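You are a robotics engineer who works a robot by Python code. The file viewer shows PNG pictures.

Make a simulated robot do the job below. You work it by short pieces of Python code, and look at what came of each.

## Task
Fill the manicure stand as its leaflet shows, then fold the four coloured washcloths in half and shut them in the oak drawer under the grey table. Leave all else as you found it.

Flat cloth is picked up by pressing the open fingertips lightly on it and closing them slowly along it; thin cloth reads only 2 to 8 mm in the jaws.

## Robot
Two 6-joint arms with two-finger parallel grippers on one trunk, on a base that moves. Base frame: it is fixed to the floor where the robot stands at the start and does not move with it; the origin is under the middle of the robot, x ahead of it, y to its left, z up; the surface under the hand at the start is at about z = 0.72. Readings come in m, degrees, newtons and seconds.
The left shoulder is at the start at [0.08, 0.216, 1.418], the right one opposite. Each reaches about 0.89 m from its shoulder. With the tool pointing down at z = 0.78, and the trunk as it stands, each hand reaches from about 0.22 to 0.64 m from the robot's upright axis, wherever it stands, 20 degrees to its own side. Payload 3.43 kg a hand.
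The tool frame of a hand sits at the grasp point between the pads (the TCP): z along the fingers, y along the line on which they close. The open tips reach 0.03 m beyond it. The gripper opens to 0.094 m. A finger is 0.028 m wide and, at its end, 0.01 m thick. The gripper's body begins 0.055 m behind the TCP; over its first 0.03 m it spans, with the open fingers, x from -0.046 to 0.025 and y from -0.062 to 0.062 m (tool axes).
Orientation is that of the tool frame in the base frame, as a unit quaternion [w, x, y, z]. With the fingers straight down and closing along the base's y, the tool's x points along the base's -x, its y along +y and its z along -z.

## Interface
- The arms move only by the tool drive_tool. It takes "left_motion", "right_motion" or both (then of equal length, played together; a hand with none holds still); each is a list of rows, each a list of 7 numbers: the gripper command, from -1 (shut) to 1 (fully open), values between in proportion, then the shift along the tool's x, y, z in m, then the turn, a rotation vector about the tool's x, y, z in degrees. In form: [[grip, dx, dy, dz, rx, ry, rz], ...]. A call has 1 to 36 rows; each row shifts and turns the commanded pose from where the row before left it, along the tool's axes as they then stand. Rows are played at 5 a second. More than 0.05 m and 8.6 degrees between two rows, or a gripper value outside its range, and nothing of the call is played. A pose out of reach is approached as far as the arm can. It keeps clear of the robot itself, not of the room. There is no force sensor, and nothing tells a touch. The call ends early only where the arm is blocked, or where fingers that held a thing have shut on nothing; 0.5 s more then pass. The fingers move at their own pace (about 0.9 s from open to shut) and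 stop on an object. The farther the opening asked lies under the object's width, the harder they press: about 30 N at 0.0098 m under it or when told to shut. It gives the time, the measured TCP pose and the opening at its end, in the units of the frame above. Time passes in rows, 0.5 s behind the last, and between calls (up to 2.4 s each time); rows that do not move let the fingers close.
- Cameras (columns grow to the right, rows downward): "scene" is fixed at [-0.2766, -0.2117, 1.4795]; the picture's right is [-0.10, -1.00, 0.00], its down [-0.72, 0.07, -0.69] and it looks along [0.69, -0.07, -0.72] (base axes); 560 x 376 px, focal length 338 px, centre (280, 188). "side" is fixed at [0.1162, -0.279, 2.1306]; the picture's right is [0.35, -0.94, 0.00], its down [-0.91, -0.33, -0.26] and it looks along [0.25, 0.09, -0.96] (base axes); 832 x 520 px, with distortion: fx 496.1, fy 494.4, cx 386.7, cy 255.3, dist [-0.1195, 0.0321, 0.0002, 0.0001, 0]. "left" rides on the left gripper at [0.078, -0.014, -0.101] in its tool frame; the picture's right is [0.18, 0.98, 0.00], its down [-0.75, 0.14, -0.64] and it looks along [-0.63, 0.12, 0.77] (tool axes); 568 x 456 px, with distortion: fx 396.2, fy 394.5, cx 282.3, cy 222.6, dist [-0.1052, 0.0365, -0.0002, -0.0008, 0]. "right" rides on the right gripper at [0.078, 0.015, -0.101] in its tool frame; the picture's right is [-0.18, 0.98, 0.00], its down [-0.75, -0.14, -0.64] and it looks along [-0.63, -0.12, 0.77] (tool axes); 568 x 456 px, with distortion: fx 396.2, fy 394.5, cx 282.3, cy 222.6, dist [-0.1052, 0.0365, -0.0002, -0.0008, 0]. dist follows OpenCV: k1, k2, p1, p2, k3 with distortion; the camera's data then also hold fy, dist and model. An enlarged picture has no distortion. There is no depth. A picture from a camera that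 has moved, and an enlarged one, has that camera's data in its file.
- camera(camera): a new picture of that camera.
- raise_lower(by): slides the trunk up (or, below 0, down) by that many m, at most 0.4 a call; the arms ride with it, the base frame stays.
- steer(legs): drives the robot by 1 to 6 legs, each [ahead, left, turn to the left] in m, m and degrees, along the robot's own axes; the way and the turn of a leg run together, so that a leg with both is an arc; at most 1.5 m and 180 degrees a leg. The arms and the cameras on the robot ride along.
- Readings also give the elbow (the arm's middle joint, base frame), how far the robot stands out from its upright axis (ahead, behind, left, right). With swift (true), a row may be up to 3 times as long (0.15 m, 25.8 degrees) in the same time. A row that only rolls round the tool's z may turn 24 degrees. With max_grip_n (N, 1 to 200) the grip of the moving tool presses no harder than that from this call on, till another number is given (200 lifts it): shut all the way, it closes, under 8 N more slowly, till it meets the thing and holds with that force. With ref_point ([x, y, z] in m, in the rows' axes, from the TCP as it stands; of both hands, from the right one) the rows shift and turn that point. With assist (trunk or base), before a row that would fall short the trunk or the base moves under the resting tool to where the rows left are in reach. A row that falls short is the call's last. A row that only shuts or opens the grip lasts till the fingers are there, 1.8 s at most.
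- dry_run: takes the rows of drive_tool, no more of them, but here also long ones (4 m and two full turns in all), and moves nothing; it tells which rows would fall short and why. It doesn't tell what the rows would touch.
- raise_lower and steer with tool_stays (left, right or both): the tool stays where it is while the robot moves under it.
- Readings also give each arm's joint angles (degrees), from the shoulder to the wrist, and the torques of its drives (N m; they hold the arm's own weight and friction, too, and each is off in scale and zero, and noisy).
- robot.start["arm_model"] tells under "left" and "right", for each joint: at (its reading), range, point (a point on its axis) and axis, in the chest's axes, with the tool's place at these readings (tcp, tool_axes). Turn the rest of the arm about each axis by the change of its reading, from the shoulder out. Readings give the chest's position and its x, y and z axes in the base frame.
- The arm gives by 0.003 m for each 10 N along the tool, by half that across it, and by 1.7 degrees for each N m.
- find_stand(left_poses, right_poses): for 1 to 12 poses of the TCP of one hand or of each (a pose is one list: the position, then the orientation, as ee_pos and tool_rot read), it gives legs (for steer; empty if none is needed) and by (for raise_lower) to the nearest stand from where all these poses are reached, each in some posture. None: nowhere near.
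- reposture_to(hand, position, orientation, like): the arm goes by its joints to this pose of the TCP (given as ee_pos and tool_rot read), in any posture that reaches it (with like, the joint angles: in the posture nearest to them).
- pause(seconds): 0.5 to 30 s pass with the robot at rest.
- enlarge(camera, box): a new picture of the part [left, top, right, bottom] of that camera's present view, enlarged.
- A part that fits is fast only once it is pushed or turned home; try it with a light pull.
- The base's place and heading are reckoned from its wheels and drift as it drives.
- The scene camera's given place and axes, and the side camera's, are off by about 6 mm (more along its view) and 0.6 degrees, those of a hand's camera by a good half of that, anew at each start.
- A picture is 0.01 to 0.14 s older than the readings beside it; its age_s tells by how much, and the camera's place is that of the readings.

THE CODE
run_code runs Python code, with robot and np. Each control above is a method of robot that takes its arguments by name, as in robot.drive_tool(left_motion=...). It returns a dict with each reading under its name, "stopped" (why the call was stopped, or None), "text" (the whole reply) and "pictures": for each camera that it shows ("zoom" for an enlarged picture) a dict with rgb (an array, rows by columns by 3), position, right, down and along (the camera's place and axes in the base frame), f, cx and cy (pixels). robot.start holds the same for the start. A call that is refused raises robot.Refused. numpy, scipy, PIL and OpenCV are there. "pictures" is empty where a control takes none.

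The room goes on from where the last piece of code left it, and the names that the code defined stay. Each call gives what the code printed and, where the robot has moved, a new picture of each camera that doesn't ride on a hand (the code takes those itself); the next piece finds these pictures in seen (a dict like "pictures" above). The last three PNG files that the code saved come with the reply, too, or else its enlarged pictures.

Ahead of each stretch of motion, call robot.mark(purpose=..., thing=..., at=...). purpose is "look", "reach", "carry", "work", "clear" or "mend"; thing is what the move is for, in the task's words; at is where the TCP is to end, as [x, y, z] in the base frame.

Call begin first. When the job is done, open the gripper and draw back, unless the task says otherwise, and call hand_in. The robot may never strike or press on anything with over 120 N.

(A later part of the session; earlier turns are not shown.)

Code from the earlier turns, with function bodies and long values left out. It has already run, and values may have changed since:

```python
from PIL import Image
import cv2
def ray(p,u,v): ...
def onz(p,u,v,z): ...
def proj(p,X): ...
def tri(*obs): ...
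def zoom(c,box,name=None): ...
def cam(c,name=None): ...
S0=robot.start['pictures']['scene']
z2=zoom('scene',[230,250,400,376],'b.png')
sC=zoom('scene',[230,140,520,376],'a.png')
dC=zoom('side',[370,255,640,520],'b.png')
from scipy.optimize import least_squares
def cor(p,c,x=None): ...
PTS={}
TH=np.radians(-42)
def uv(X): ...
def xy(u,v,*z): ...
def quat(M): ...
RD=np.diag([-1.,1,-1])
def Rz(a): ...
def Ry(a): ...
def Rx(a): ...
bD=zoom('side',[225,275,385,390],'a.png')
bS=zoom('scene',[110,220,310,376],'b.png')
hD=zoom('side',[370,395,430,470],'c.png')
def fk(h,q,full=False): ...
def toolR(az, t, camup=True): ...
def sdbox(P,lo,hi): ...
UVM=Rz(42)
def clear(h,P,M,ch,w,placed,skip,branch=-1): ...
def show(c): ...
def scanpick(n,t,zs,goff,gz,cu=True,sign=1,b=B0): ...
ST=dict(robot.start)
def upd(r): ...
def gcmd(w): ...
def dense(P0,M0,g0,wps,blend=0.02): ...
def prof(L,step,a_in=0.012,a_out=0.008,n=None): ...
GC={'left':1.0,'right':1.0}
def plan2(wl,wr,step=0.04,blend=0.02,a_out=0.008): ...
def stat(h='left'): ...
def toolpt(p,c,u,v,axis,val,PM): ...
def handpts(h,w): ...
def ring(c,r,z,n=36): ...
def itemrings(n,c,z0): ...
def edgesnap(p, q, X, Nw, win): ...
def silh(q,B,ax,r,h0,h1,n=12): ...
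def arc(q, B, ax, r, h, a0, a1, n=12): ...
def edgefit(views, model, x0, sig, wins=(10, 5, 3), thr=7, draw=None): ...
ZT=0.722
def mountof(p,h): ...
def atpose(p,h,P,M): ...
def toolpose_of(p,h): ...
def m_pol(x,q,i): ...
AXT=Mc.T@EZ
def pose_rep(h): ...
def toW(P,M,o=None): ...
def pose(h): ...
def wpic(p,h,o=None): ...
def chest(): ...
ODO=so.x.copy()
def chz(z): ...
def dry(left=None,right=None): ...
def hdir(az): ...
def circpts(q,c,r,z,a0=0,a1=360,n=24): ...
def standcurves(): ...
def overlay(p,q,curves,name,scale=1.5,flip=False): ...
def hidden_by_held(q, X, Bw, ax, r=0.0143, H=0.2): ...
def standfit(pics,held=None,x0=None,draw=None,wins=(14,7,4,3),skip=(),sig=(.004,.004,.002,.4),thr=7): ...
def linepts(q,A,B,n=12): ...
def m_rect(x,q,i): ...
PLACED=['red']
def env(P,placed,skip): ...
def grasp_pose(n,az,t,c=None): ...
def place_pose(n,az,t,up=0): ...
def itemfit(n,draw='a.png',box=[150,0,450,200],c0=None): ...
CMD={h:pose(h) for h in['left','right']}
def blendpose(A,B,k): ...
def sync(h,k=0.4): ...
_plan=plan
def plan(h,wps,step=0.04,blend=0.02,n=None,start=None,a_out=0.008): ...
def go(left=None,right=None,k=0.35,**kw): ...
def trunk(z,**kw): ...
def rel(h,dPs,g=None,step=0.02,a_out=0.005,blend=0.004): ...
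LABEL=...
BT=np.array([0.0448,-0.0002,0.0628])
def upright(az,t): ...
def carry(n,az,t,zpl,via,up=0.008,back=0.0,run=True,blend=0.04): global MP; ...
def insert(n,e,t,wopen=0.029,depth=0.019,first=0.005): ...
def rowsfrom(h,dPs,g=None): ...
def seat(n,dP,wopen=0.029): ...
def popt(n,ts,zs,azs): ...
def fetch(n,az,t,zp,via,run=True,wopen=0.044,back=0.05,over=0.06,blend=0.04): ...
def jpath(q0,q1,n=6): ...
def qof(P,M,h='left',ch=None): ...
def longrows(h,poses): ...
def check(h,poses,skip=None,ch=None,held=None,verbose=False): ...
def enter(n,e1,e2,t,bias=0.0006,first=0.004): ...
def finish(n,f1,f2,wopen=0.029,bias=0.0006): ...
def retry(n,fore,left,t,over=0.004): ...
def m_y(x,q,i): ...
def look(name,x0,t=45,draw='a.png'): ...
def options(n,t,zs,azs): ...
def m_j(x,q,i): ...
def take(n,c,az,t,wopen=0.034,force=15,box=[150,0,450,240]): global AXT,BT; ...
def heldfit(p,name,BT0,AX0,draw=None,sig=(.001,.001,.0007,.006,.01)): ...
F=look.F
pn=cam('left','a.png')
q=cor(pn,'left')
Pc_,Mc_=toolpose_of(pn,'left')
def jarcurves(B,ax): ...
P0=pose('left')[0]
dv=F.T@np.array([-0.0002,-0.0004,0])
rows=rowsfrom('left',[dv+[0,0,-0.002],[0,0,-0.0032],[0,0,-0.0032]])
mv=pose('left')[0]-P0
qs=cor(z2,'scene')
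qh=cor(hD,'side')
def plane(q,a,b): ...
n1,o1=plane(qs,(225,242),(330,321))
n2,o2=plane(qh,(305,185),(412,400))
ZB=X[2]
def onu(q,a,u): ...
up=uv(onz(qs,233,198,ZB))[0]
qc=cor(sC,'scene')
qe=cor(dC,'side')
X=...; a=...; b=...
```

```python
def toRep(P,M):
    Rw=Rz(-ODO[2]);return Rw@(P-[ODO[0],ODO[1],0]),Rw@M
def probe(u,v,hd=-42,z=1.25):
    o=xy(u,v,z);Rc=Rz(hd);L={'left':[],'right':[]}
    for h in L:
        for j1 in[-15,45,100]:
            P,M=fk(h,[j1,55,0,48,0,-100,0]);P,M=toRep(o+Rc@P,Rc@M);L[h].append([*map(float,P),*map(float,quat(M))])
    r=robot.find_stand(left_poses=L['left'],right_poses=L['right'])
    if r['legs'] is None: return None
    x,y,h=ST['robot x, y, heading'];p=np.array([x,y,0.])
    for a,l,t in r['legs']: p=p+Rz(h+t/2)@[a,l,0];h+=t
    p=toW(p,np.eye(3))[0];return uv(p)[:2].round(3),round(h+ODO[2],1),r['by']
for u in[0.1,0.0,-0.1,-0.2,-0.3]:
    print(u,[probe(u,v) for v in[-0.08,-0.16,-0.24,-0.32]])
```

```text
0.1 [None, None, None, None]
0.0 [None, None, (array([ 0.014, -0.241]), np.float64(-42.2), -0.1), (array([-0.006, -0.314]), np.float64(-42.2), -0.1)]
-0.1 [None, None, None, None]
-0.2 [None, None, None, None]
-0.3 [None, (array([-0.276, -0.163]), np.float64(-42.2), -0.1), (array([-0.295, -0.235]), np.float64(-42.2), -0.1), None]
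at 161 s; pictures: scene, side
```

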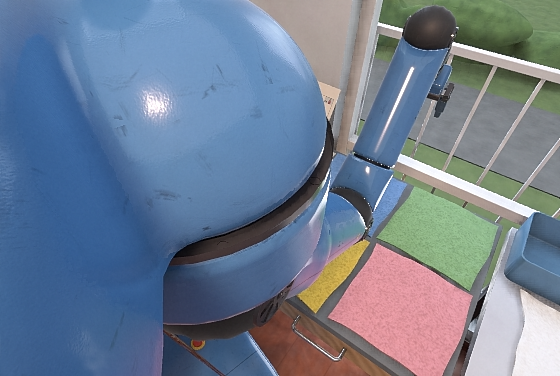

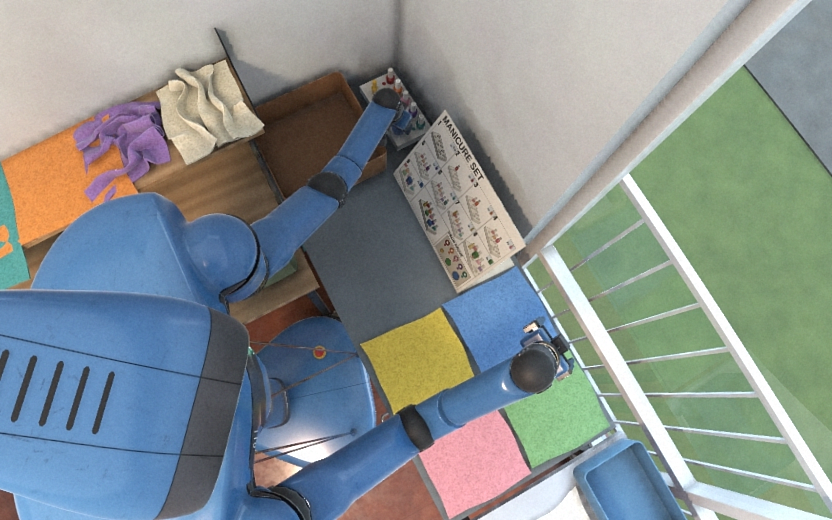

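```python
qS0=cor(S0,'scene');qb=cor(bS,'scene');qb2=cor(bD,'side')
# front-left anchor's two stays at the start (heading 0)
def line2(qa,a1,a2,qb,b1,b2,zs):
    n1,o1=plane(qa,a1,a2);n2,o2=plane(qb,b1,b2)
    return [np.linalg.solve(np.array([n1,n2,[0,0,1]]),[n1@o1,n2@o2,z]).round(3) for z in zs]
for b in[((385,236),(85,330)),((385,240),(190,415))]:
    print(line2(qb,(175,250),(30,0),qb2,*b,[0.3,0.6,0.7,1.0]))
def probe2(u,v):
    L={}
    for h,s_ in(('left',1),('right',-1)):
        P,M=toRep(xy(u,v+s_*0.09,0.75),Rz(-42)@RD@Rz(90));L[h]=[[*map(float,P),*map(float,quat(M))]]
    r=robot.find_stand(left_poses=L['left'],right_poses=L['right'])
    if r['legs'] is None: return None
    x,y,h=ST['robot x, y, heading'];p=np.array([x,y,0.])
    for a,l,t in r['legs']: p=p+Rz(h+t/2)@[a,l,0];h+=t
    p=toW(p,np.eye(3))[0];return uv(p)[:2].round(3),round(h+ODO[2],1),r['by']
for u in[0.65,0.7,0.75,0.8,0.85]: print(u,probe2(u,-0.25))
```

```text
[array([0.218, 0.107, 0.3  ]), array([0.174, 0.078, 0.6  ]), array([0.16 , 0.069, 0.7  ]), array([0.117, 0.041, 1.   ])]
[array([0.217, 0.107, 0.3  ]), array([0.156, 0.066, 0.6  ]), array([0.135, 0.053, 0.7  ]), array([0.074, 0.012, 1.   ])]
0.65 (array([ 0.106, -0.189]), np.float64(-57.2), 0.0)
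0.7 (array([ 0.106, -0.189]), np.float64(-57.2), -0.1)
0.75 None
0.8 None
0.85 None
at 161 s; pictures: scene, side
```

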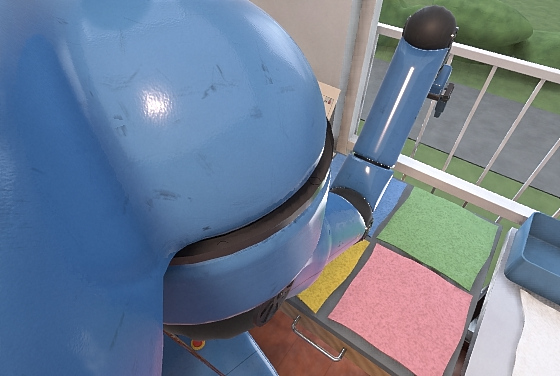

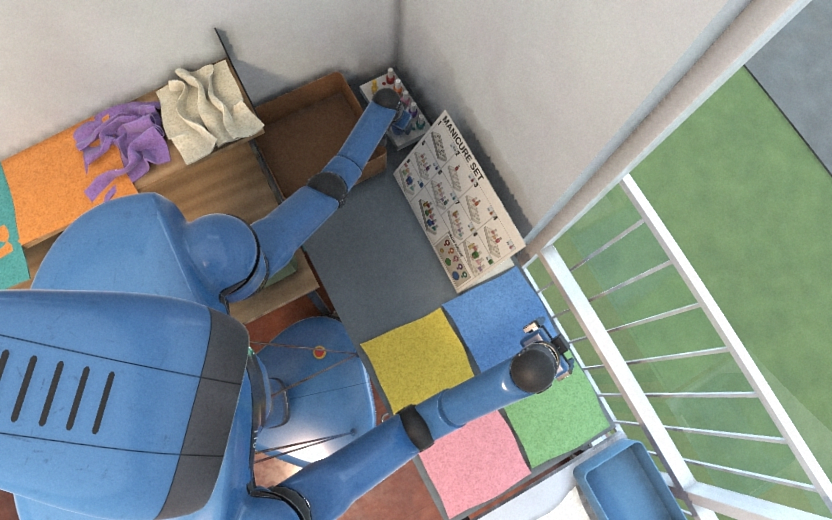

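```python
def toolC(h,t=0,hd=-42):
    return Rz(hd)@Ry(-t)@RD@Rz(90 if h=='left' else -90)
print(uv(toolC('left')[:,0]),uv(toolC('left')[:,1]),uv(toolC('right',30)[:,0]),uv(toolC('right',30)[:,2]))
o,Rc=chest();hd=np.degrees(np.arctan2(Rc[1,0],Rc[0,0]));P,M=CMD['left']
Pr=o+Rc@np.array([0.49,0.22,0]);Pr[2]=0.885
W=[(P+[0,0,0.115],toolR(-12,19,False),GC['left']),(np.array([0.68,-0.07,0.925]),Rz(-30)@toolR(-12,24,False),gcmd(0.05)),(Pr,toolC('left',24,hd),gcmd(0.05))]
rl,pl=plan('left',W,blend=0.035);check('left',pl);print([qof(*p[:2]).round(0)[6] for p in pl])
```

```text
[-0.  1.  0.] [1. 0. 0.] [-0. -1. -0.] [ 0.5    0.    -0.866]
left 27 rows {'hand': (0.004, 'blue', 0), 'arm': (0.053, 'tub', 0), 'jm': (7, 9), 'held': (9,)} Dmax 0.655 end q [   1.    1.    0.  124.    0. -101.  -91.]
   chest margin 0.058 row 0
[np.float64(-6.0), np.float64(-6.0), np.float64(-5.0), np.float64(-6.0), np.float64(-9.0), np.float64(-13.0), np.float64(-18.0), np.float64(-22.0), np.float64(-26.0), np.float64(-30.0), np.float64(-35.0), np.float64(-40.0), np.float64(-44.0), np.float64(-49.0), np.float64(-53.0), np.float64(-57.0), np.float64(-61.0), np.float64(-65.0), np.float64(-69.0), np.float64(-73.0), np.float64(-77.0), np.float64(-81.0), np.float64(-84.0), np.float64(-87.0), np.float64(-89.0), np.float64(-90.0), np.float64(-91.0)]
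at 161 s; pictures: none, as the robot has not moved
```

```python
if dry(rl):
    robot.mark(purpose='clear',thing='manicure stand',at=Pr.tolist());go(rl);stat()
    zoom('side',[345,60,445,160],'a.png')
    o,Rc=chest();hd=np.degrees(np.arctan2(Rc[1,0],Rc[0,0]))
    dW=xy(-0.228,-0.245)-o[:2];turn=-42-hd;dl=Rz(-(hd+turn/2))[:2,:2]@dW
    print(dl,turn)
    Pend=xy(-0.228,-0.245,0)+Rz(-42)@np.array([0.49,0.22,0.885])
    robot.mark(purpose='reach',thing='oak drawer',at=Pend.tolist())
    r=upd(robot.steer(legs=[[float(dl[0]),float(dl[1]),float(turn)]]));print(r['stopped'],r.get('cut short'))
    CMD={h:pose(h) for h in CMD};stat();stat('right');print(uv(chest()[0]))
    cam('left','b.png');cam('right','c.png')
```

```text
left P [ 0.4473 -0.2986  0.8853] uv [0.5322 0.0774 0.8853] tilt 24.06 az -147.50 ylevel 24.06 w 0.0493 q [0.9, 1.4, 0.0, 123.9, 0.6, -101.2, -90.8] chest [-0.0021, -0.003, 1.2803] base [-0.0023, -0.0022, -58.6] t 166.7
[-0.1952 -0.2684] 15.332237859696896
None None
left P [ 0.1902 -0.1908  0.8845] uv [ 0.2691 -0.0145  0.8845] tilt 24.11 az -131.41 ylevel 24.11 w 0.0493 q [0.9, 1.4, 0.0, 123.9, 0.6, -101.2, -90.8] chest [-0.323, -0.023, 1.2802] base [-0.3277, -0.0258, -42.9] t 169.4
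right P [ 0.149  -0.4873  1.0969] uv [ 0.4368 -0.2624  1.0969] tilt 32.91 az -21.64 ylevel 0.19 w 0.0938 q [-17.4, 42.5, 0.0, 100.5, 1.6, -110.1, -1.3] chest [-0.323, -0.023, 1.2802] base [-0.3277, -0.0258, -42.9] t 169.4
[-0.2182 -0.2401  1.2802]
at 169 s; pictures: scene, side, a.png, b.png, c.png
```

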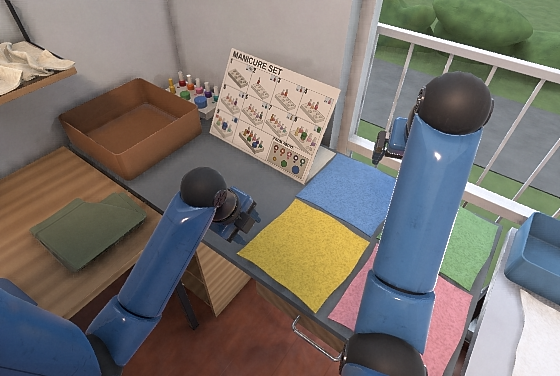

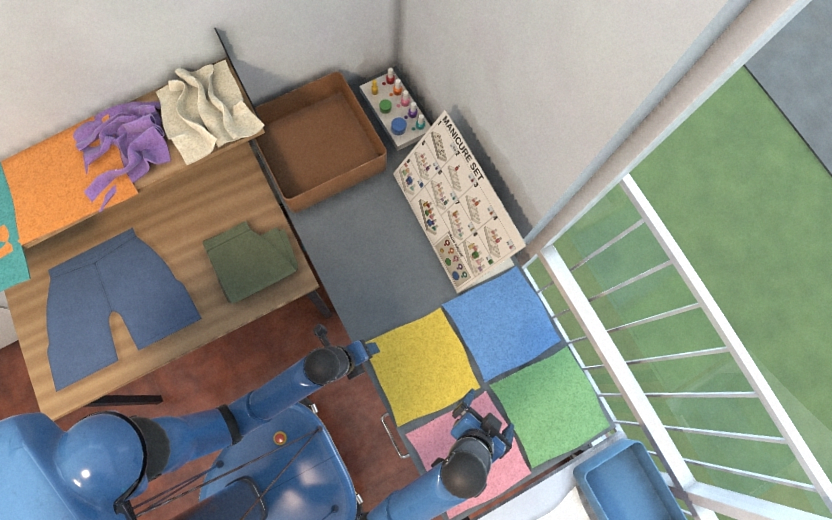

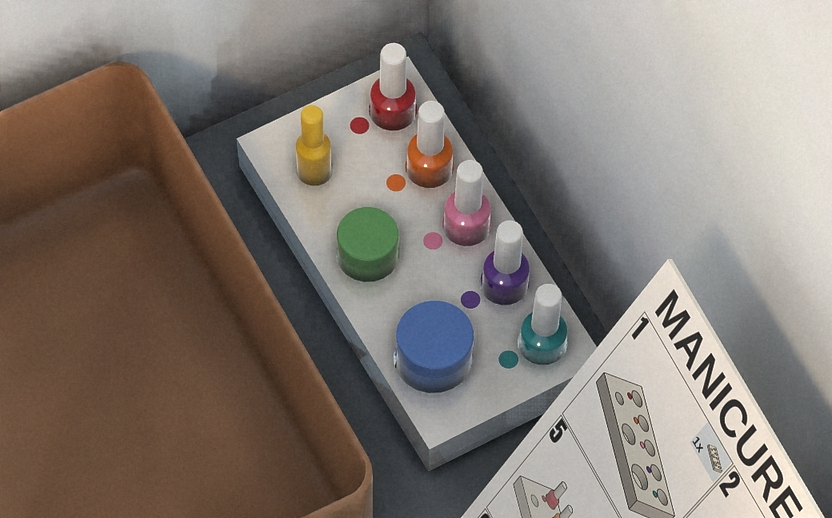

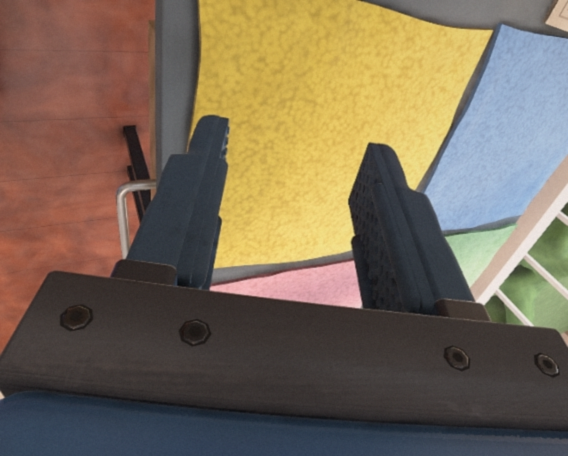

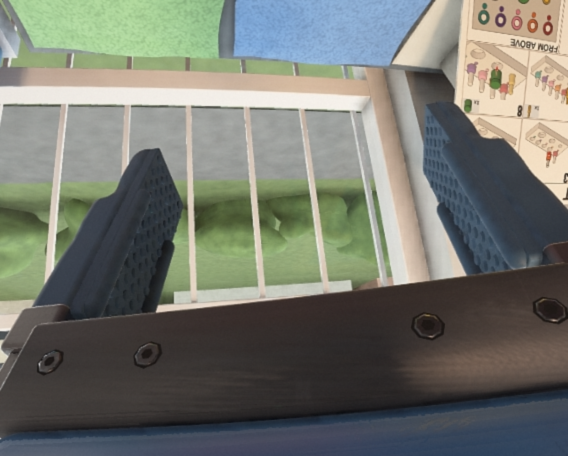

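```python
l1=zoom('left',[380,0,568,220],'a.png');r1=zoom('right',[200,0,568,120],'b.png');l2=zoom('left',[90,130,230,290],'c.png');LF=cam('left');RF=cam('right')
```

```text
at 169 s; pictures: a.png, b.png, c.png
```

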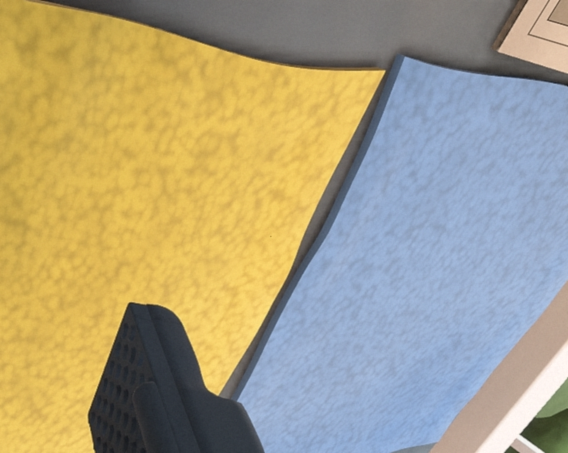

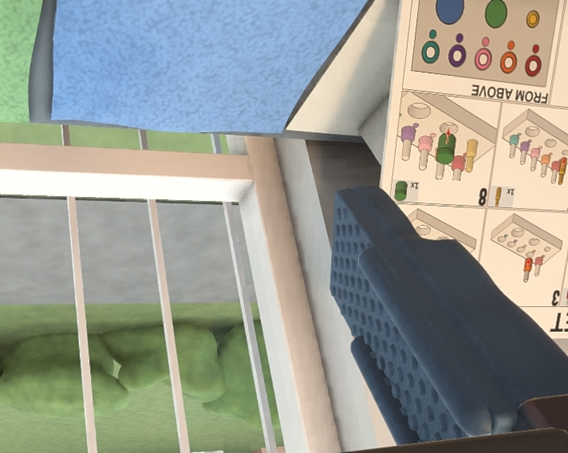

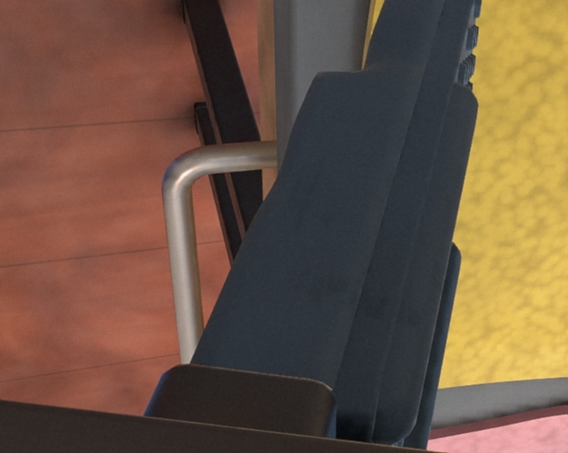

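```python
OB=[('left',l1,'c_yel_FL',386,70),('left',l1,'c_blue_NL',405,57),('right',r1,'c_blue_FL',285,129),('right',r1,'c_blue_FR',50,120),('right',r1,'c_green_FL',30,122),('right',r1,'lf_red',533,65),('right',r1,'lf_orange',508,62),('right',RF,'c_green_FR',37,48)]
def rs(o): return np.concatenate([(proj(wpic(p,h,o),PTS[n])-[u,v])/p['f']*np.linalg.norm(PTS[n]-p['position'])*1000 for h,p,n,u,v in OB])
so=least_squares(rs,ODO,loss='soft_l1',x_scale=[.01,.01,1]);print(ODO,so.x,so.fun.round(1))
ODO=so.x.copy();CMD={h:pose(h) for h in CMD};print(uv(chest()[0]),np.degrees(np.arctan2(chest()[1][1,0],chest()[1][0,0])))
n3,o3=plane(wpic(l2,'left'),(178,215),(190,340))
for v in[-0.2,-0.25,-0.3]:
    A=np.array([n1,n2,n3,xy(0,1,0)*10]);X=np.linalg.lstsq(A,[n1@o1,n2@o2,n3@o3,v*10],rcond=None)[0];print(uv(X),A[:3]@X-[n1@o1,n2@o2,n3@o3])
print('corner',uv(tri((wpic(l2,'left'),183,171),(qs,215,232),(qh,303,152))[0]))
ql=wpic(l2,'left');print('table edge',uv(onz(ql,297,5,ZT)),'lower edge',uv(onz(ql,274,20,ZT-0.025)),'panel',uv(onz(ql,260,60,0.593)))
```

```text
[-0.0004 -0.0015  1.3955] [-0.0122 -0.0047  1.4633] [-0.6  2.1  3.2 -0.2 -1.5  2.5  1.8 -1.  -0.1  1.1  1.3  0.4  1.8  0.  -2.9  0.4]
[-0.2246 -0.2505  1.2802] -41.2471085190393
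[ 0.2262 -0.2     0.6416] [-0. -0.  0.]
[ 0.2264 -0.25    0.6394] [-0.0001 -0.0002  0.0002]
[ 0.2266 -0.3     0.6372] [-0.0001 -0.0003  0.0004]
corner [ 0.2296 -0.1899  0.6421]
table edge [ 0.252  -0.0839  0.722 ] lower edge [ 0.2508 -0.1021  0.697 ] panel [ 0.2632 -0.1784  0.593 ]
at 169 s; pictures: none, as the robot has not moved
```

```python
HD=-41.3
DRW=[0.0]
_env=env
def env(P,placed,skip):
    D=_env(P,placed,skip);U=P@UVM.T
    D['table']=sdbox(U,[0.251,-0.52,0.695],[0.80,0.80,0.722])
    D['white']=sdbox(U,[0.15,-1.2,0.69],[0.80,-0.538,0.745]);D['bluetub']=sdbox(U,[0.6,-0.9,0.7],[0.80,-0.545,0.81])
    s_=DRW[0];D['panel']=sdbox(U,[0.263-s_,-0.454,0.593],[0.281-s_,-0.044,0.692])
    if skip=='cloth': D.pop('table')
    return D
BAR=xy(0.2264,-0.252,0.6395);UD=hdir(HD)
MH=toolC('right',42,HD);Ph=BAR-0.013*MH[:,2];Ppre=Ph-0.045*MH[:,2]
W=[(xy(0.25,-0.27,0.90),Rz(12)@toolC('right',38,HD)@Rz(25),gcmd(0.05)),(Ppre-0.06*MH[:,2],MH,gcmd(0.034)),(Ppre,MH,gcmd(0.032))]
rr,pr=plan('right',W,blend=0.04);check('right',pr);print(dry(right=rr))
check('right',[(Ph,MH,gcmd(0.028))])
pp=[]
for s_ in np.linspace(0,0.24,7):
    M=toolC('right',42-37*min(1,s_/0.2),HD);DRW[0]=s_;P=BAR-s_*UD-0.013*M[:,2];pp.append((P,M,0));print(round(s_,2),show(clear('right',P,M,chest(),0.012,PLACED,None)))
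DRW[0]=0
print(robot.dry_run(right_motion=longrows('right',pr[3::3]+pp))['text'])
```

```text
right 19 rows {'hand': (0.027, 'table', 18), 'arm': (0.108, 'table', 18), 'jm': (5, 0), 'held': (9,)} Dmax 0.529 end q [-47.  -9.   0.  91. -36. -56. -29.]
   chest margin 0.058 row 0
True
right 1 rows {'hand': (0.006, 'panel', 0), 'arm': (0.071, 'table', 0), 'jm': (62, 0), 'held': (9,)} Dmax 0.569 end q [-43.  -4.   0.  80. -37. -49. -29.]
   chest margin 0.077 row 0
0.0 q=[-43.  -4.   0.  80. -37. -49. -29.] D=0.569 hand 0.012 panel arm 0.071 table jm 62
0.04 q=[-45.  -7.   0.  86. -29. -57. -33.] D=0.547 hand 0.012 panel arm 0.081 panel jm 58
0.08 q=[-47. -10.   0.  91. -22. -64. -36.] D=0.529 hand 0.013 panel arm 0.073 panel jm 51
0.12 q=[-50. -12.   0.  95. -16. -71. -37.] D=0.515 hand 0.014 panel arm 0.065 panel jm 44
0.16 q=[-52. -13.   0.  98. -10. -77. -37.] D=0.504 hand 0.015 panel arm 0.057 panel jm 38
0.2 q=[-54. -14.   0. 100.  -4. -82. -36.] D=0.496 hand 0.014 panel arm 0.049 panel jm 33
0.24 q=[-62. -18.   0. 102.  -4. -82. -28.] D=0.486 hand 0.014 panel arm 0.049 panel jm 33
every row is in reach
at 169 s; pictures: scene, side
```

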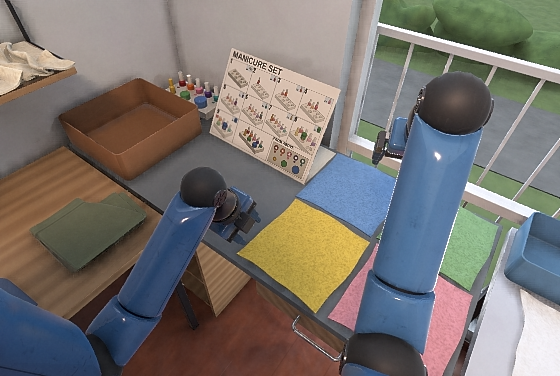

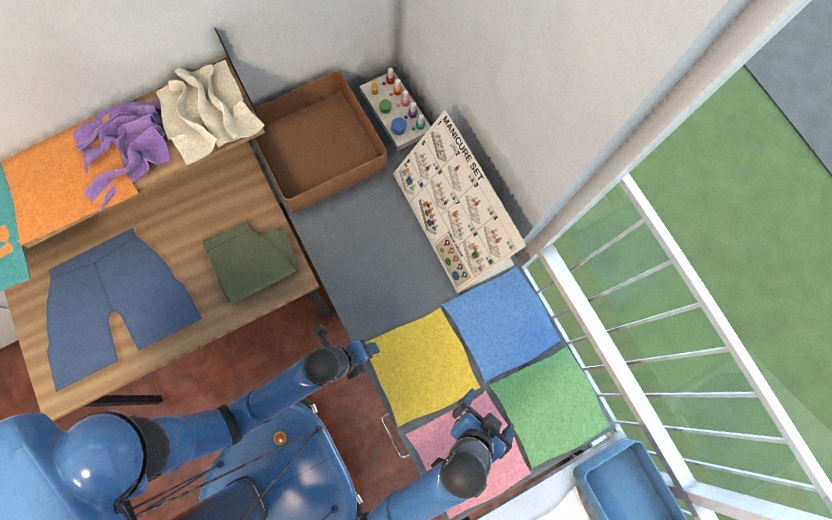

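```python
robot.mark(purpose='reach',thing='oak drawer handle',at=Ppre.tolist())
go(right=rr);stat('right');print(Ppre)
p=cam('right');bar=np.array([xy(0.2264,v,0.6395) for v in np.linspace(-0.31,-0.19,13)])
edge=np.array([xy(0.251-0.014*(v+0.08),v,0.722) for v in np.linspace(-0.4,0,21)])
overlay(p,wpic(p,'right'),[bar,edge],'a.png')
```

```text
right P [-0.0316 -0.314   0.683 ] uv [ 0.1866 -0.2545  0.683 ] tilt 42.00 az 49.01 ylevel -42.00 w 0.0309 q [-46.7, -9.6, 0.0, 91.5, -35.9, -56.0, -29.8] chest [-0.3251, -0.0232, 1.2803] base [-0.328, -0.0258, -42.9] t 173.7
[-0.0295 -0.3131  0.6826]
at 174 s; pictures: scene, side, a.png
```

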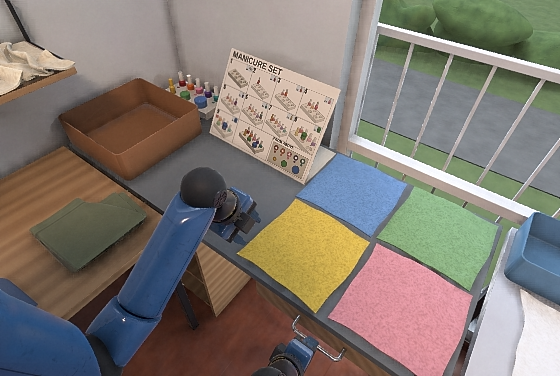

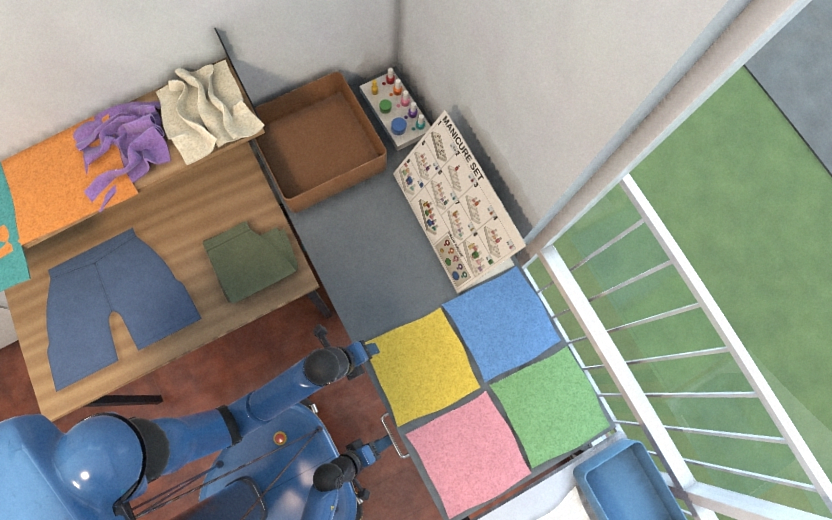

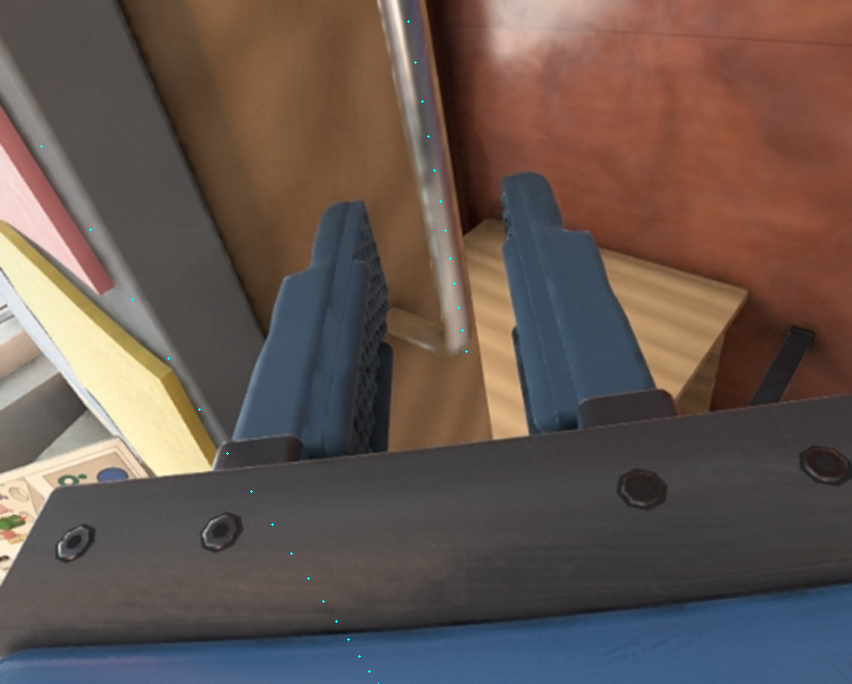

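```python
BAR=BAR-0.0015*MH[:,1]
Ph=BAR-0.013*MH[:,2]
rr,pr=plan('right',[(Ph,MH,gcmd(0.028))],step=0.02,a_out=0.005)
robot.mark(purpose='reach',thing='oak drawer handle',at=Ph.tolist())
go(right=rr+[[-1,0,0,0,0,0,0]],max_grip_n=20,k=0);stat('right');print(ST['right_joint torques'])
def pullposes(s0,s1,n=8):
    W=[]
    for s_ in np.linspace(s0,s1,n+1)[1:]:
        M=toolC('right',42-37*min(1,s_/0.21),HD);W.append((BAR-s_*UD-0.013*M[:,2],M,-1))
    return W
if 0.005<ST['right_grip_width']<0.016:
    rr,pr=plan('right',pullposes(0,0.18),step=0.025,blend=0.005,a_out=0.006)
    robot.mark(purpose='work',thing='oak drawer',at=pr[-1][0].tolist())
    go(right=rr,k=0);stat('right');print(pr[-1][0],ST['right_joint torques'])
    zoom('side',[300,370,480,520],'a.png');zoom('scene',[180,250,400,376],'b.png');cam('left','c.png')
```

```text
right P [-0.0067 -0.3341  0.6508] uv [ 0.2186 -0.2528  0.6508] tilt 42.04 az 48.89 ylevel -42.04 w 0.0099 q [-42.7, -4.3, 0.0, 80.2, -37.2, -48.8, -29.2] chest [-0.3248, -0.0233, 1.2803] base [-0.3279, -0.0259, -42.9] t 176.4
[0.33, 5.9, -0.03, 6.88, -0.36, -0.28, 0.29]
right P [-0.1369 -0.2184  0.6552] uv [ 0.0444 -0.2539  0.6552] tilt 10.47 az 48.92 ylevel -10.47 w 0.0099 q [-53.9, -14.3, 0.0, 99.6, -8.6, -79.0, -35.1] chest [-0.325, -0.0233, 1.2803] base [-0.328, -0.0258, -42.9] t 178.6
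[-0.1365 -0.2192  0.6533] [0.72, 1.06, -0.08, 5.9, 0.09, -0.83, 0.32]
at 179 s; pictures: scene, side, a.png, b.png, c.png
```

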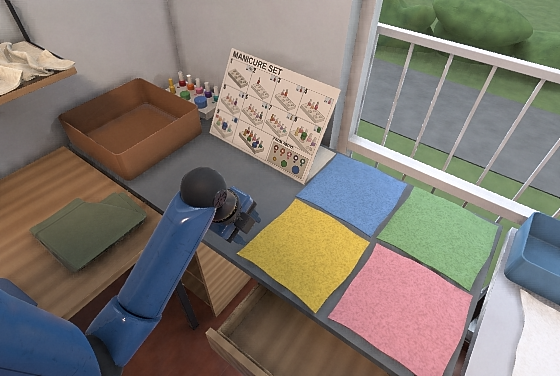

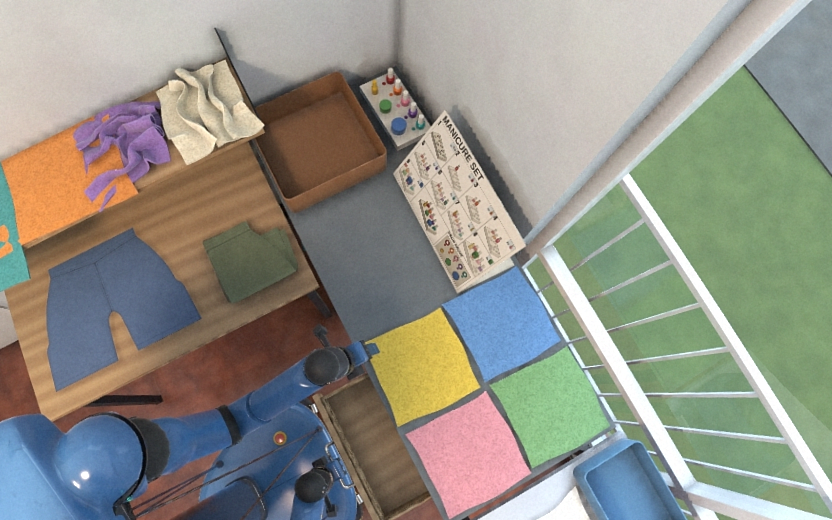

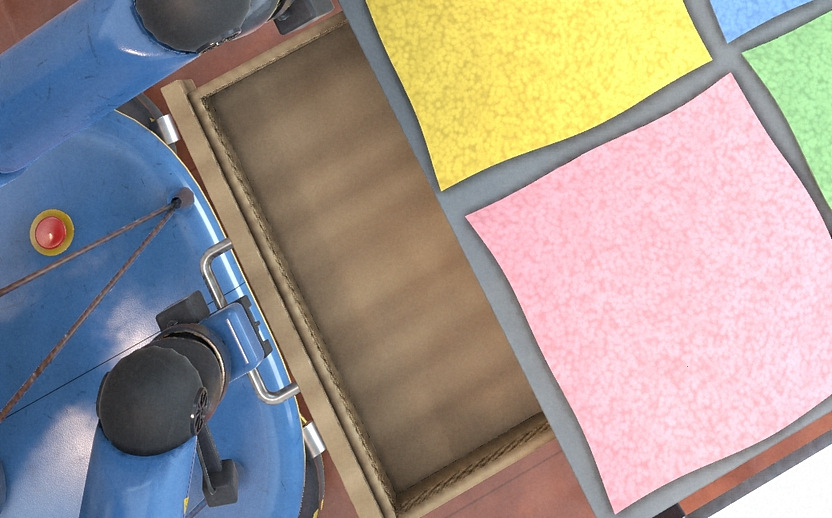

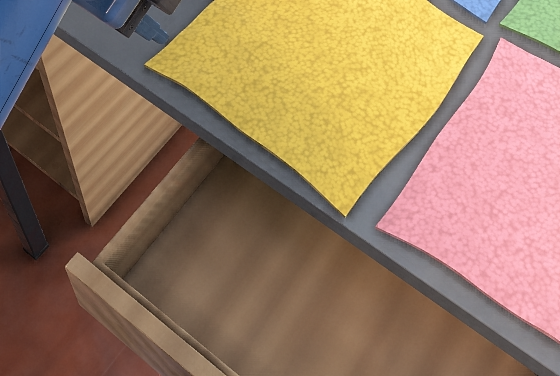

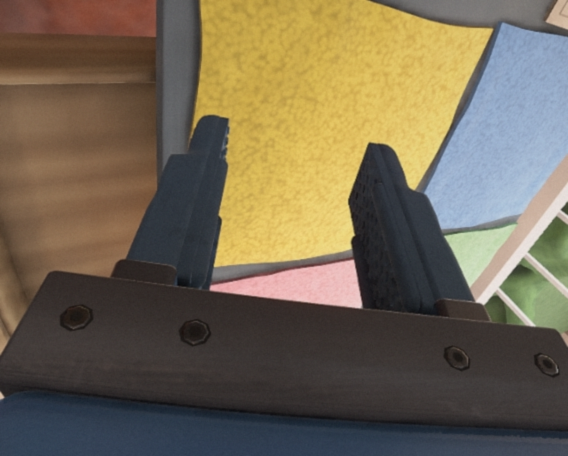

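```python
dz1=zoom('side',[300,370,380,430],'a.png');sz1=zoom('scene',[200,280,300,376],'b.png');dz2=zoom('side',[350,460,440,520],'c.png');lz3=cam('left')
```

```text
at 179 s; pictures: a.png, b.png, c.png
```

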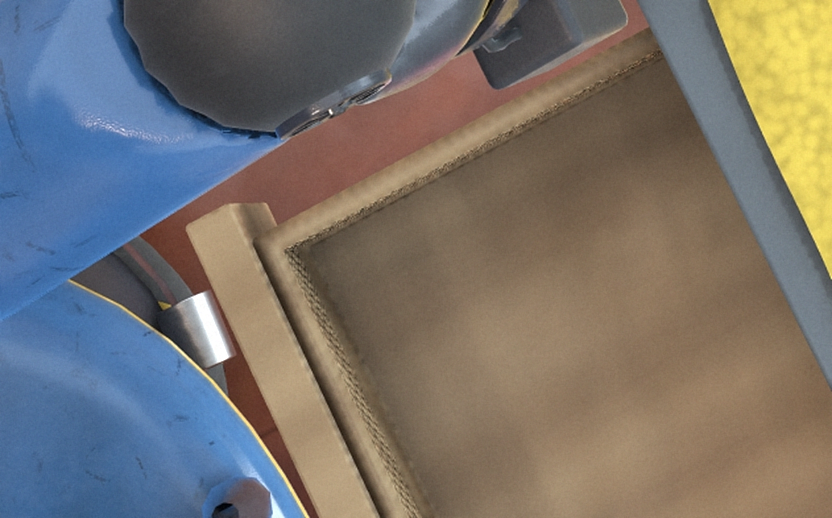

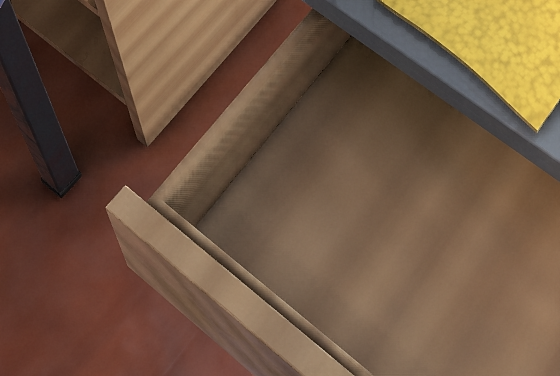

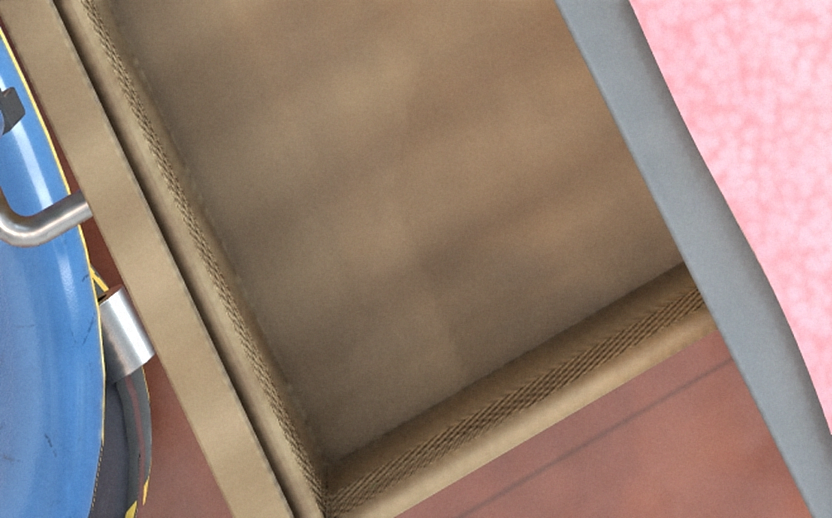

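```python
qa=cor(dz1,'side');qb_=cor(sz1,'scene');qc_=cor(dz2,'side');ql=wpic(lz3,'left')
for n,a,b in[('panel top outer',(186,228),(107,208)),('panel top inner',(233,204),(125,185)),('box inner top corner',(287,248),(163,200))]:
    X,e=tri((qa,*a),(qb_,*b));print(n,uv(X),e)
def line3(pl,u):
    A=np.array([p[0] for p in pl]+[xy(1,0,0)*10]);X=np.linalg.lstsq(A,[p[0]@p[1] for p in pl]+[u*10],rcond=None)[0];return uv(X)
pf=[plane(qb_,(200,222),(350,42)),plane(qa,(315,245),(660,58)),plane(ql,(0,84),(155,83))]
print('left floor line',line3(pf,0.15),line3(pf[:2],0.15),line3([pf[0],pf[2]],0.15))
print('right floor',uv(onz(qc_,330,462,0.605)),uv(onz(qc_,680,262,0.605)))
```

```text
panel top outer [ 0.0818 -0.0453  0.6924] [0.0, 0.0]
panel top inner [ 0.0984 -0.0448  0.6918] [0.001, 0.001]
box inner top corner [ 0.1073 -0.0657  0.6827] [0.0011, 0.0011]
left floor line [ 0.15   -0.0767  0.6538] [ 0.15   -0.0668  0.6061] [ 0.15   -0.0813  0.6512]
right floor [ 0.1079 -0.4353  0.605 ] [ 0.2477 -0.4361  0.605 ]
at 179 s; pictures: none, as the robot has not moved
```

```python
BAR=BAR+[0,0,0.0015]
rr,pr=plan('right',pullposes(0.18,0.255,4),step=0.012,blend=0.003,a_out=0.004)
robot.mark(purpose='work',thing='oak drawer',at=pr[-1][0].tolist())
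go(right=rr,k=0);stat('right');print(pr[-1][0],ST['right_joint torques'])
```

```text
right P [-0.1837 -0.1769  0.6556] uv [-0.0181 -0.2544  0.6556] tilt 5.38 az 48.78 ylevel -5.38 w 0.0099 q [-62.7, -18.0, 0.0, 103.0, -4.7, -82.4, -27.0] chest [-0.3246, -0.023, 1.2803] base [-0.328, -0.0258, -42.9] t 180.2
[-0.192  -0.1705  0.655 ] [0.24, -0.01, -0.13, 6.69, 0.29, -1.2, 0.29]
at 180 s; pictures: scene, side
```

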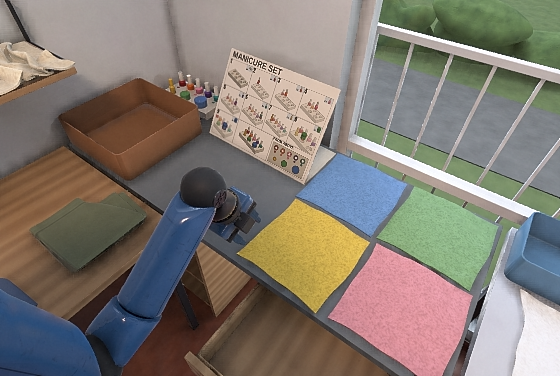

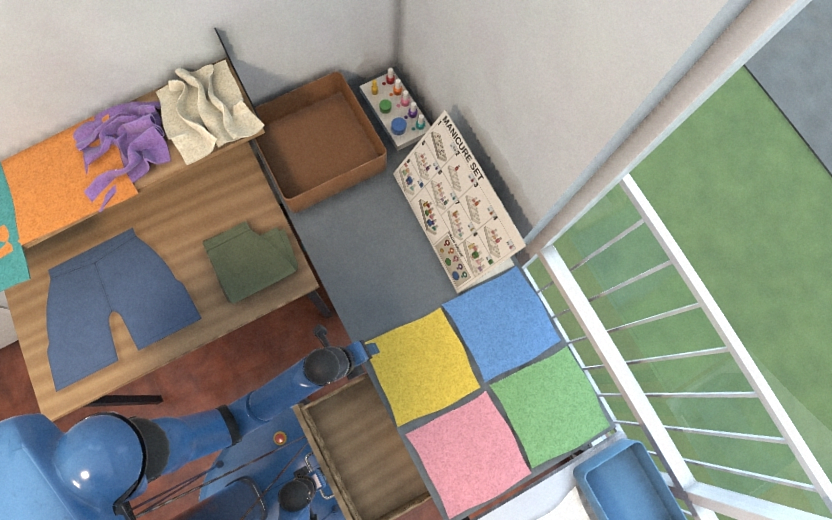

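```python
DRW[0]=0.244
def orthoUV(p,q,z,u0,u1,v0,v1,res=0.001):
    us=np.arange(u1,u0,-res);vs=np.arange(v1,v0,-res);U,V=np.meshgrid(us,vs,indexing='ij')
    X=np.stack([U.ravel()*np.cos(TH)-V.ravel()*np.sin(TH),U.ravel()*np.sin(TH)+V.ravel()*np.cos(TH),np.full(U.size,z)],1)
    w=proj(q,X).reshape(U.shape+(2,)).astype(np.float32)
    return cv2.remap(np.asarray(p['rgb']).astype(np.uint8),w[...,0],w[...,1],cv2.INTER_LINEAR),U,V
def grid(im,u0,u1,v0,v1,res,st=0.05):
    im=im.copy()
    for u in np.arange(np.ceil(u0/st)*st,u1,st):
        r=int((u1-u)/res);cv2.line(im,(0,r),(10,r),(255,0,0),1);cv2.putText(im,'%.2f'%u,(12,r+4),0,0.4,(255,0,0),1)
    for v in np.arange(np.ceil(v0/st)*st,v1,st):
        c=int((v1-v)/res);cv2.line(im,(c,0),(c,10),(255,0,0),1);cv2.putText(im,'%.2f'%v,(c-18,22),0,0.38,(255,0,0),1)
    return im
def cmask(im,n):
    h=cv2.cvtColor(cv2.GaussianBlur(im,(5,5),0),cv2.COLOR_RGB2HSV);H,S,V=h[...,0].astype(int),h[...,1],h[...,2]
    m=dict(yellow=(H>=20)&(H<=34)&(S>110)&(V>110),pink=((H>160)|(H<4))&(S>35)&(V>130),blue=(H>=100)&(H<=118)&(S>75)&(V>120),green=(H>=42)&(H<=70)&(S>55)&(V>110))[n].astype(np.uint8)
    m=cv2.morphologyEx(m,cv2.MORPH_CLOSE,np.ones((5,5)));m=cv2.morphologyEx(m,cv2.MORPH_OPEN,np.ones((5,5)))
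    k,lab,st,_=cv2.connectedComponentsWithStats(m)
    return lab==1+np.argmax(st[1:,4]) if k>1 else m>0
def clothinfo(names,z=0.7255,name='a.png',box=[350,250,640,520],win=(0.22,0.80,-0.53,0.06)):
    p=zoom('side',box);im,U,V=orthoUV(p,cor(p,'side'),z,*win);out={};vis=im.copy()
    for n in names:
        m=cmask(im,n);u,v=U[m],V[m];cu,cv_=u.mean(),v.mean()
        cols=[j for j in range(m.shape[1]) if abs(V[0,j]-cv_)<0.11 and m[:,j].any()]
        near=np.array([U[m[:,j],j].min() for j in cols]);far=np.array([U[m[:,j],j].max() for j in cols]);vv=V[0,cols]
        rows=[i for i in range(m.shape[0]) if abs(U[i,0]-cu)<0.1*(u.max()-u.min())/0.26 and m[i].any()]
        lf=np.array([V[i,m[i]].max() for i in rows]);rt=np.array([V[i,m[i]].min() for i in rows])
        s1=np.polyfit(vv-cv_,(near+far)/2,1);s2=np.polyfit(U[rows,0]-cu,(lf+rt)/2,1)
        out[n]=dict(c=np.array([cu,cv_]),ang=np.degrees((-s1[0]+s2[0])/2))
        print(n,'centre %.4f %.4f area %.4f  u %.3f..%.3f (%.3f) v %.3f..%.3f (%.3f) ang %.1f %.1f'%(cu,cv_,m.sum()*1e-6,near.mean(),far.mean(),(far-near).mean(),rt.mean(),lf.mean(),(lf-rt).mean(),np.degrees(-s1[0]),np.degrees(s2[0])))
        cv2.drawContours(vis,cv2.findContours(m.astype(np.uint8),cv2.RETR_EXTERNAL,cv2.CHAIN_APPROX_NONE)[0],-1,(0,0,0),1)
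    Image.fromarray(grid(vis,*win,0.001)).save(name);return out
CL=clothinfo(['yellow','pink','blue','green'])
```

```text
yellow centre 0.3958 -0.1152 area 0.0604  u 0.272..0.517 (0.245) v -0.237..0.011 (0.249) ang -5.8 -3.8
pink centre 0.3958 -0.3823 area 0.0636  u 0.271..0.522 (0.251) v -0.509..-0.257 (0.251) ang -0.6 -1.6
blue centre 0.6589 -0.1142 area 0.0636  u 0.533..0.785 (0.252) v -0.240..0.011 (0.251) ang -0.4 -1.6
green centre 0.6605 -0.3807 area 0.0620  u 0.536..0.785 (0.249) v -0.505..-0.257 (0.248) ang -2.6 -3.6
at 180 s; pictures: a.png
```

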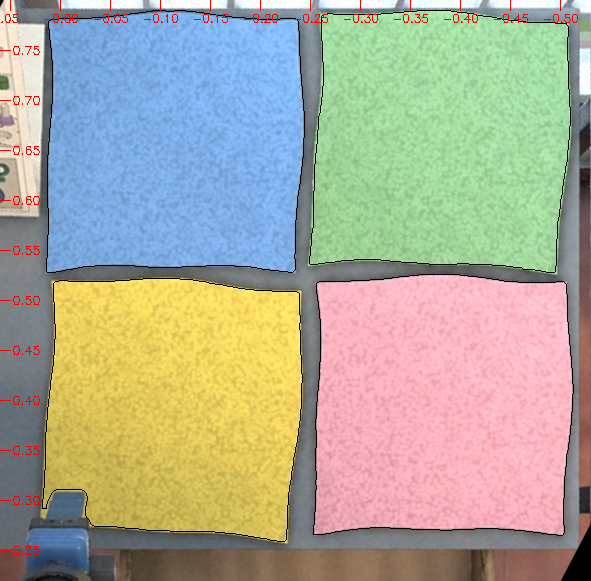

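```python
def env(P,placed,skip):
    D=_env(P,placed,skip);U=P@UVM.T
    D['table']=sdbox(U,[0.252,-0.52,0.695],[0.80,0.80,0.722])
    D['white']=sdbox(U,[0.15,-1.2,0.69],[0.80,-0.538,0.745]);D['bluetub']=sdbox(U,[0.6,-0.9,0.7],[0.80,-0.545,0.81])
    s_=DRW[0];D['panel']=np.minimum(sdbox(U,[0.262-s_,-0.456,0.593],[0.279-s_,-0.045,0.692]),sdbox(U,[0.279-s_,-0.445,0.593],[0.2875-s_,-0.056,0.683]))
    D['dside']=np.minimum(sdbox(U,[0.279-s_,-0.066,0.593],[0.3,-0.056,0.683]),sdbox(U,[0.279-s_,-0.445,0.593],[0.3,-0.435,0.683]))
    if skip=='cloth': D.pop('table')
    return D
DH=0.095
def pairpose(C,hd,t,d=None):
    d=DH if d is None else d;M=toolC('left',t,hd);return {'left':(C+d*M[:,0]-0.03*M[:,2],M),'right':(C-d*M[:,0]-0.03*M[:,2],M@Rz(180))}
def torows(h,poses):
    return longrows(h,poses)
def planpair(start,wps,g,step=0.03,blend=0.02,a_out=0.008,d=None):
    d=DH if d is None else d
    C0,hd0,t0=start;g0=GC['left']
    _,ps=_plan('left',[(C,toolC('left',t,hd),g) for C,hd,t in wps],step,blend,None,(C0,toolC('left',t0,hd0)),a_out)
    L=[(P+d*M[:,0]-0.03*M[:,2],M,gg) for P,M,gg in ps];Rr=[(P-d*M[:,0]-0.03*M[:,2],M@Rz(180),gg) for P,M,gg in ps]
    return L,Rr
def shift(h,poses,ref):
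    # keep the small offset between commanded pose and nominal start
    dP=CMD[h][0]-ref[0];dR=CMD[h][1]@ref[1].T
    return [(P+dP,dR@M,g) for P,M,g in poses]
def laypath(C,hd,zf):
    u,v=uv(C)[:2]
    return [(xy(u-0.005,v,0.80),hd,10),(xy(u-0.05,v+(-0.25-v)*0.3,0.855),(hd+HD)/2,27),(xy(0.25,-0.25,0.85),HD,29),(xy(0.228,-0.25,0.80),HD,24),(xy(0.228,-0.25,zf+0.125),HD,17)]
def laydown(zf): return [(xy(0.185,-0.25,zf+0.088),HD,15),(xy(0.105,-0.25,zf+0.013),HD,8)]
for n,c,hd in[('yellow',(0.392,-0.114),-44.6),('pink',(0.3955,-0.382),-43)]:
    C=xy(*c,0.7225);L,Rr=planpair((C,hd,0),laypath(C,hd,0.605)+laydown(0.605),-1)
    print(n)
    for h,Q in(('left',L),('right',Rr)): check(h,[(*pairpose(C,hd,0)[h],-1)],'cloth',chz(1.25));check(h,Q[3:],None,chz(1.25))
```

```text
yellow
left 1 rows {'hand': (0.089, 'dside', 0), 'arm': (0.171, 'dside', 0), 'jm': (20, 0), 'held': (9,)} Dmax 0.619 end q [  1.  32.   0.  63.  -0. -95. -94.]
   chest margin 0.058 row 0
left 20 rows {'hand': (0.005, 'panel', 19), 'arm': (0.045, 'panel', 19), 'jm': (12, 0), 'held': (9,)} Dmax 0.529 end q [-29. -16.   0. 106.  -4. -82. -60.]
   chest margin 0.058 row 0
right 1 rows {'hand': (0.15, 'dside', 0), 'arm': (0.209, 'dside', 0), 'jm': (28, 0), 'held': (9,)} Dmax 0.659 end q [-25.  43.   0.  44.   0. -87. -62.]
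   chest margin 0.058 row 0
right 20 rows {'hand': (0.007, 'panel', 19), 'arm': (0.046, 'panel', 19), 'jm': (13, 6), 'held': (9,)} Dmax 0.576 end q [-28. -17.   0. 106.  -4. -82. -61.]
   chest margin 0.058 row 0
pink
left 1 rows {'hand': (0.16, 'dside', 0), 'arm': (0.216, 'dside', 0), 'jm': (31, 0), 'held': (9,)} Dmax 0.669 end q [-26.  47.   0.  37.  -0. -84. -66.]
   chest margin 0.058 row 0
left 20 rows {'hand': (0.005, 'panel', 19), 'arm': (0.045, 'panel', 19), 'jm': (14, 7), 'held': (9,)} Dmax 0.585 end q [-29. -16.   0. 106.  -4. -82. -60.]
   chest margin 0.058 row 0
right 1 rows {'hand': (0.047, 'white', 0), 'arm': (0.097, 'white', 0), 'jm': (18, 0), 'held': (9,)} Dmax 0.612 end q [  2.  31.   0.  66.   0. -97. -90.]
   chest margin 0.058 row 0
right 20 rows {'hand': (0.007, 'panel', 19), 'arm': (0.046, 'panel', 19), 'jm': (11, 0), 'held': (9,)} Dmax 0.523 end q [-28. -17.   0. 106.  -4. -82. -61.]
   chest margin 0.058 row 0
at 180 s; pictures: none, as the robot has not moved
```

```python
Pm=pose('right')[0];e=Pm-CMD['right'][0];print(uv(e))
Cy=xy(0.392,-0.114,0.7225);HY=-44.6
robot.mark(purpose='clear',thing='oak drawer handle',at=(Pm+[0,0,0.09]).tolist())
rows=rowsfrom('right',[(e@UD)*UD*0.95],-1)+[[gcmd(0.024),0,0,0,0,0,0]]
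go(right=rows,k=0.3);stat('right')
hov=pairpose(Cy+[0,0,0.03+0.025],HY,0);P,M=CMD['right'];g=gcmd(0.05)
WR=[(P+[0,0,0.10]-0.004*UD,M,gcmd(0.024)),(xy(0.16,-0.235,0.83),toolC('right',12,HD),g),(hov['right'][0],hov['right'][1],g)]
WL=[(hov['left'][0]+[0,0,0.02]-0.03*UD,toolC('left',6,HY),g),(hov['left'][0],hov['left'][1],g)]
(rl,pl),(rr,pr)=plan2(WL,WR,blend=0.035);check('left',pl);check('right',pr)
if dry(rl,rr):
    robot.mark(purpose='reach',thing='yellow washcloth',at=(pairpose(Cy,HY,0)['right'][0]).tolist())
    go(rl,rr);trunk(1.25);stat();stat('right');print(hov['left'][0],hov['right'][0])
    for h,f_ in(('left','a.png'),('right','b.png')):
        p=cam(h);overlay(p,wpic(p,h),[np.array([PTS[k] for k in PTS if k.startswith('c_')]),np.array([Cy+[0,0,0.003]+s_*hdir(HY+90) for s_ in np.linspace(-0.125,0.125,26)])],f_)
```

```text
[0.0105 0.0008 0.0006]
right P [-0.1763 -0.184   0.6551] uv [-0.0079 -0.2547  0.6551] tilt 4.83 az 48.90 ylevel -4.83 w 0.0238 q [-60.3, -17.0, 0.0, 102.2, -4.4, -82.9, -29.4] chest [-0.3252, -0.0234, 1.2803] base [-0.328, -0.0259, -42.9] t 181.6
left 17 rows {'hand': (0.056, 'table', 16), 'arm': (0.161, 'table', 16), 'jm': (11, 6), 'held': (9,)} Dmax 0.608 end q [   1.   33.    0.   67.    0. -100.  -94.]
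   chest margin 0.058 row 0
right 17 rows {'hand': (-0.004, 'panel', 0), 'arm': (0.054, 'panel', 0), 'jm': (7, 8), 'held': (9,)} Dmax 0.648 end q [-25.  42.   0.  50.  -0. -92. -61.]
   chest margin 0.058 row 8
left P [ 0.2806 -0.2798  0.7787] uv [ 0.3957 -0.0201  0.7787] tilt 0.16 az -134.64 ylevel 0.06 w 0.0493 q [1.0, 32.4, 0.0, 67.8, 0.2, -100.2, -94.3] chest [-0.3253, -0.023, 1.2496] base [-0.328, -0.0258, -42.9] t 186.5
right P [ 0.1463 -0.4159  0.7797] uv [ 0.3871 -0.2112  0.7797] tilt 0.11 az 45.04 ylevel -0.04 w 0.0503 q [-25.0, 41.8, 0.0, 51.4, 0.0, -93.0, -61.3] chest [-0.3253, -0.023, 1.2496] base [-0.328, -0.0258, -42.9] t 186.5
[ 0.2817 -0.2794  0.8075] [ 0.1483 -0.4147  0.8075]
at 187 s; pictures: scene, side, a.png, b.png
```

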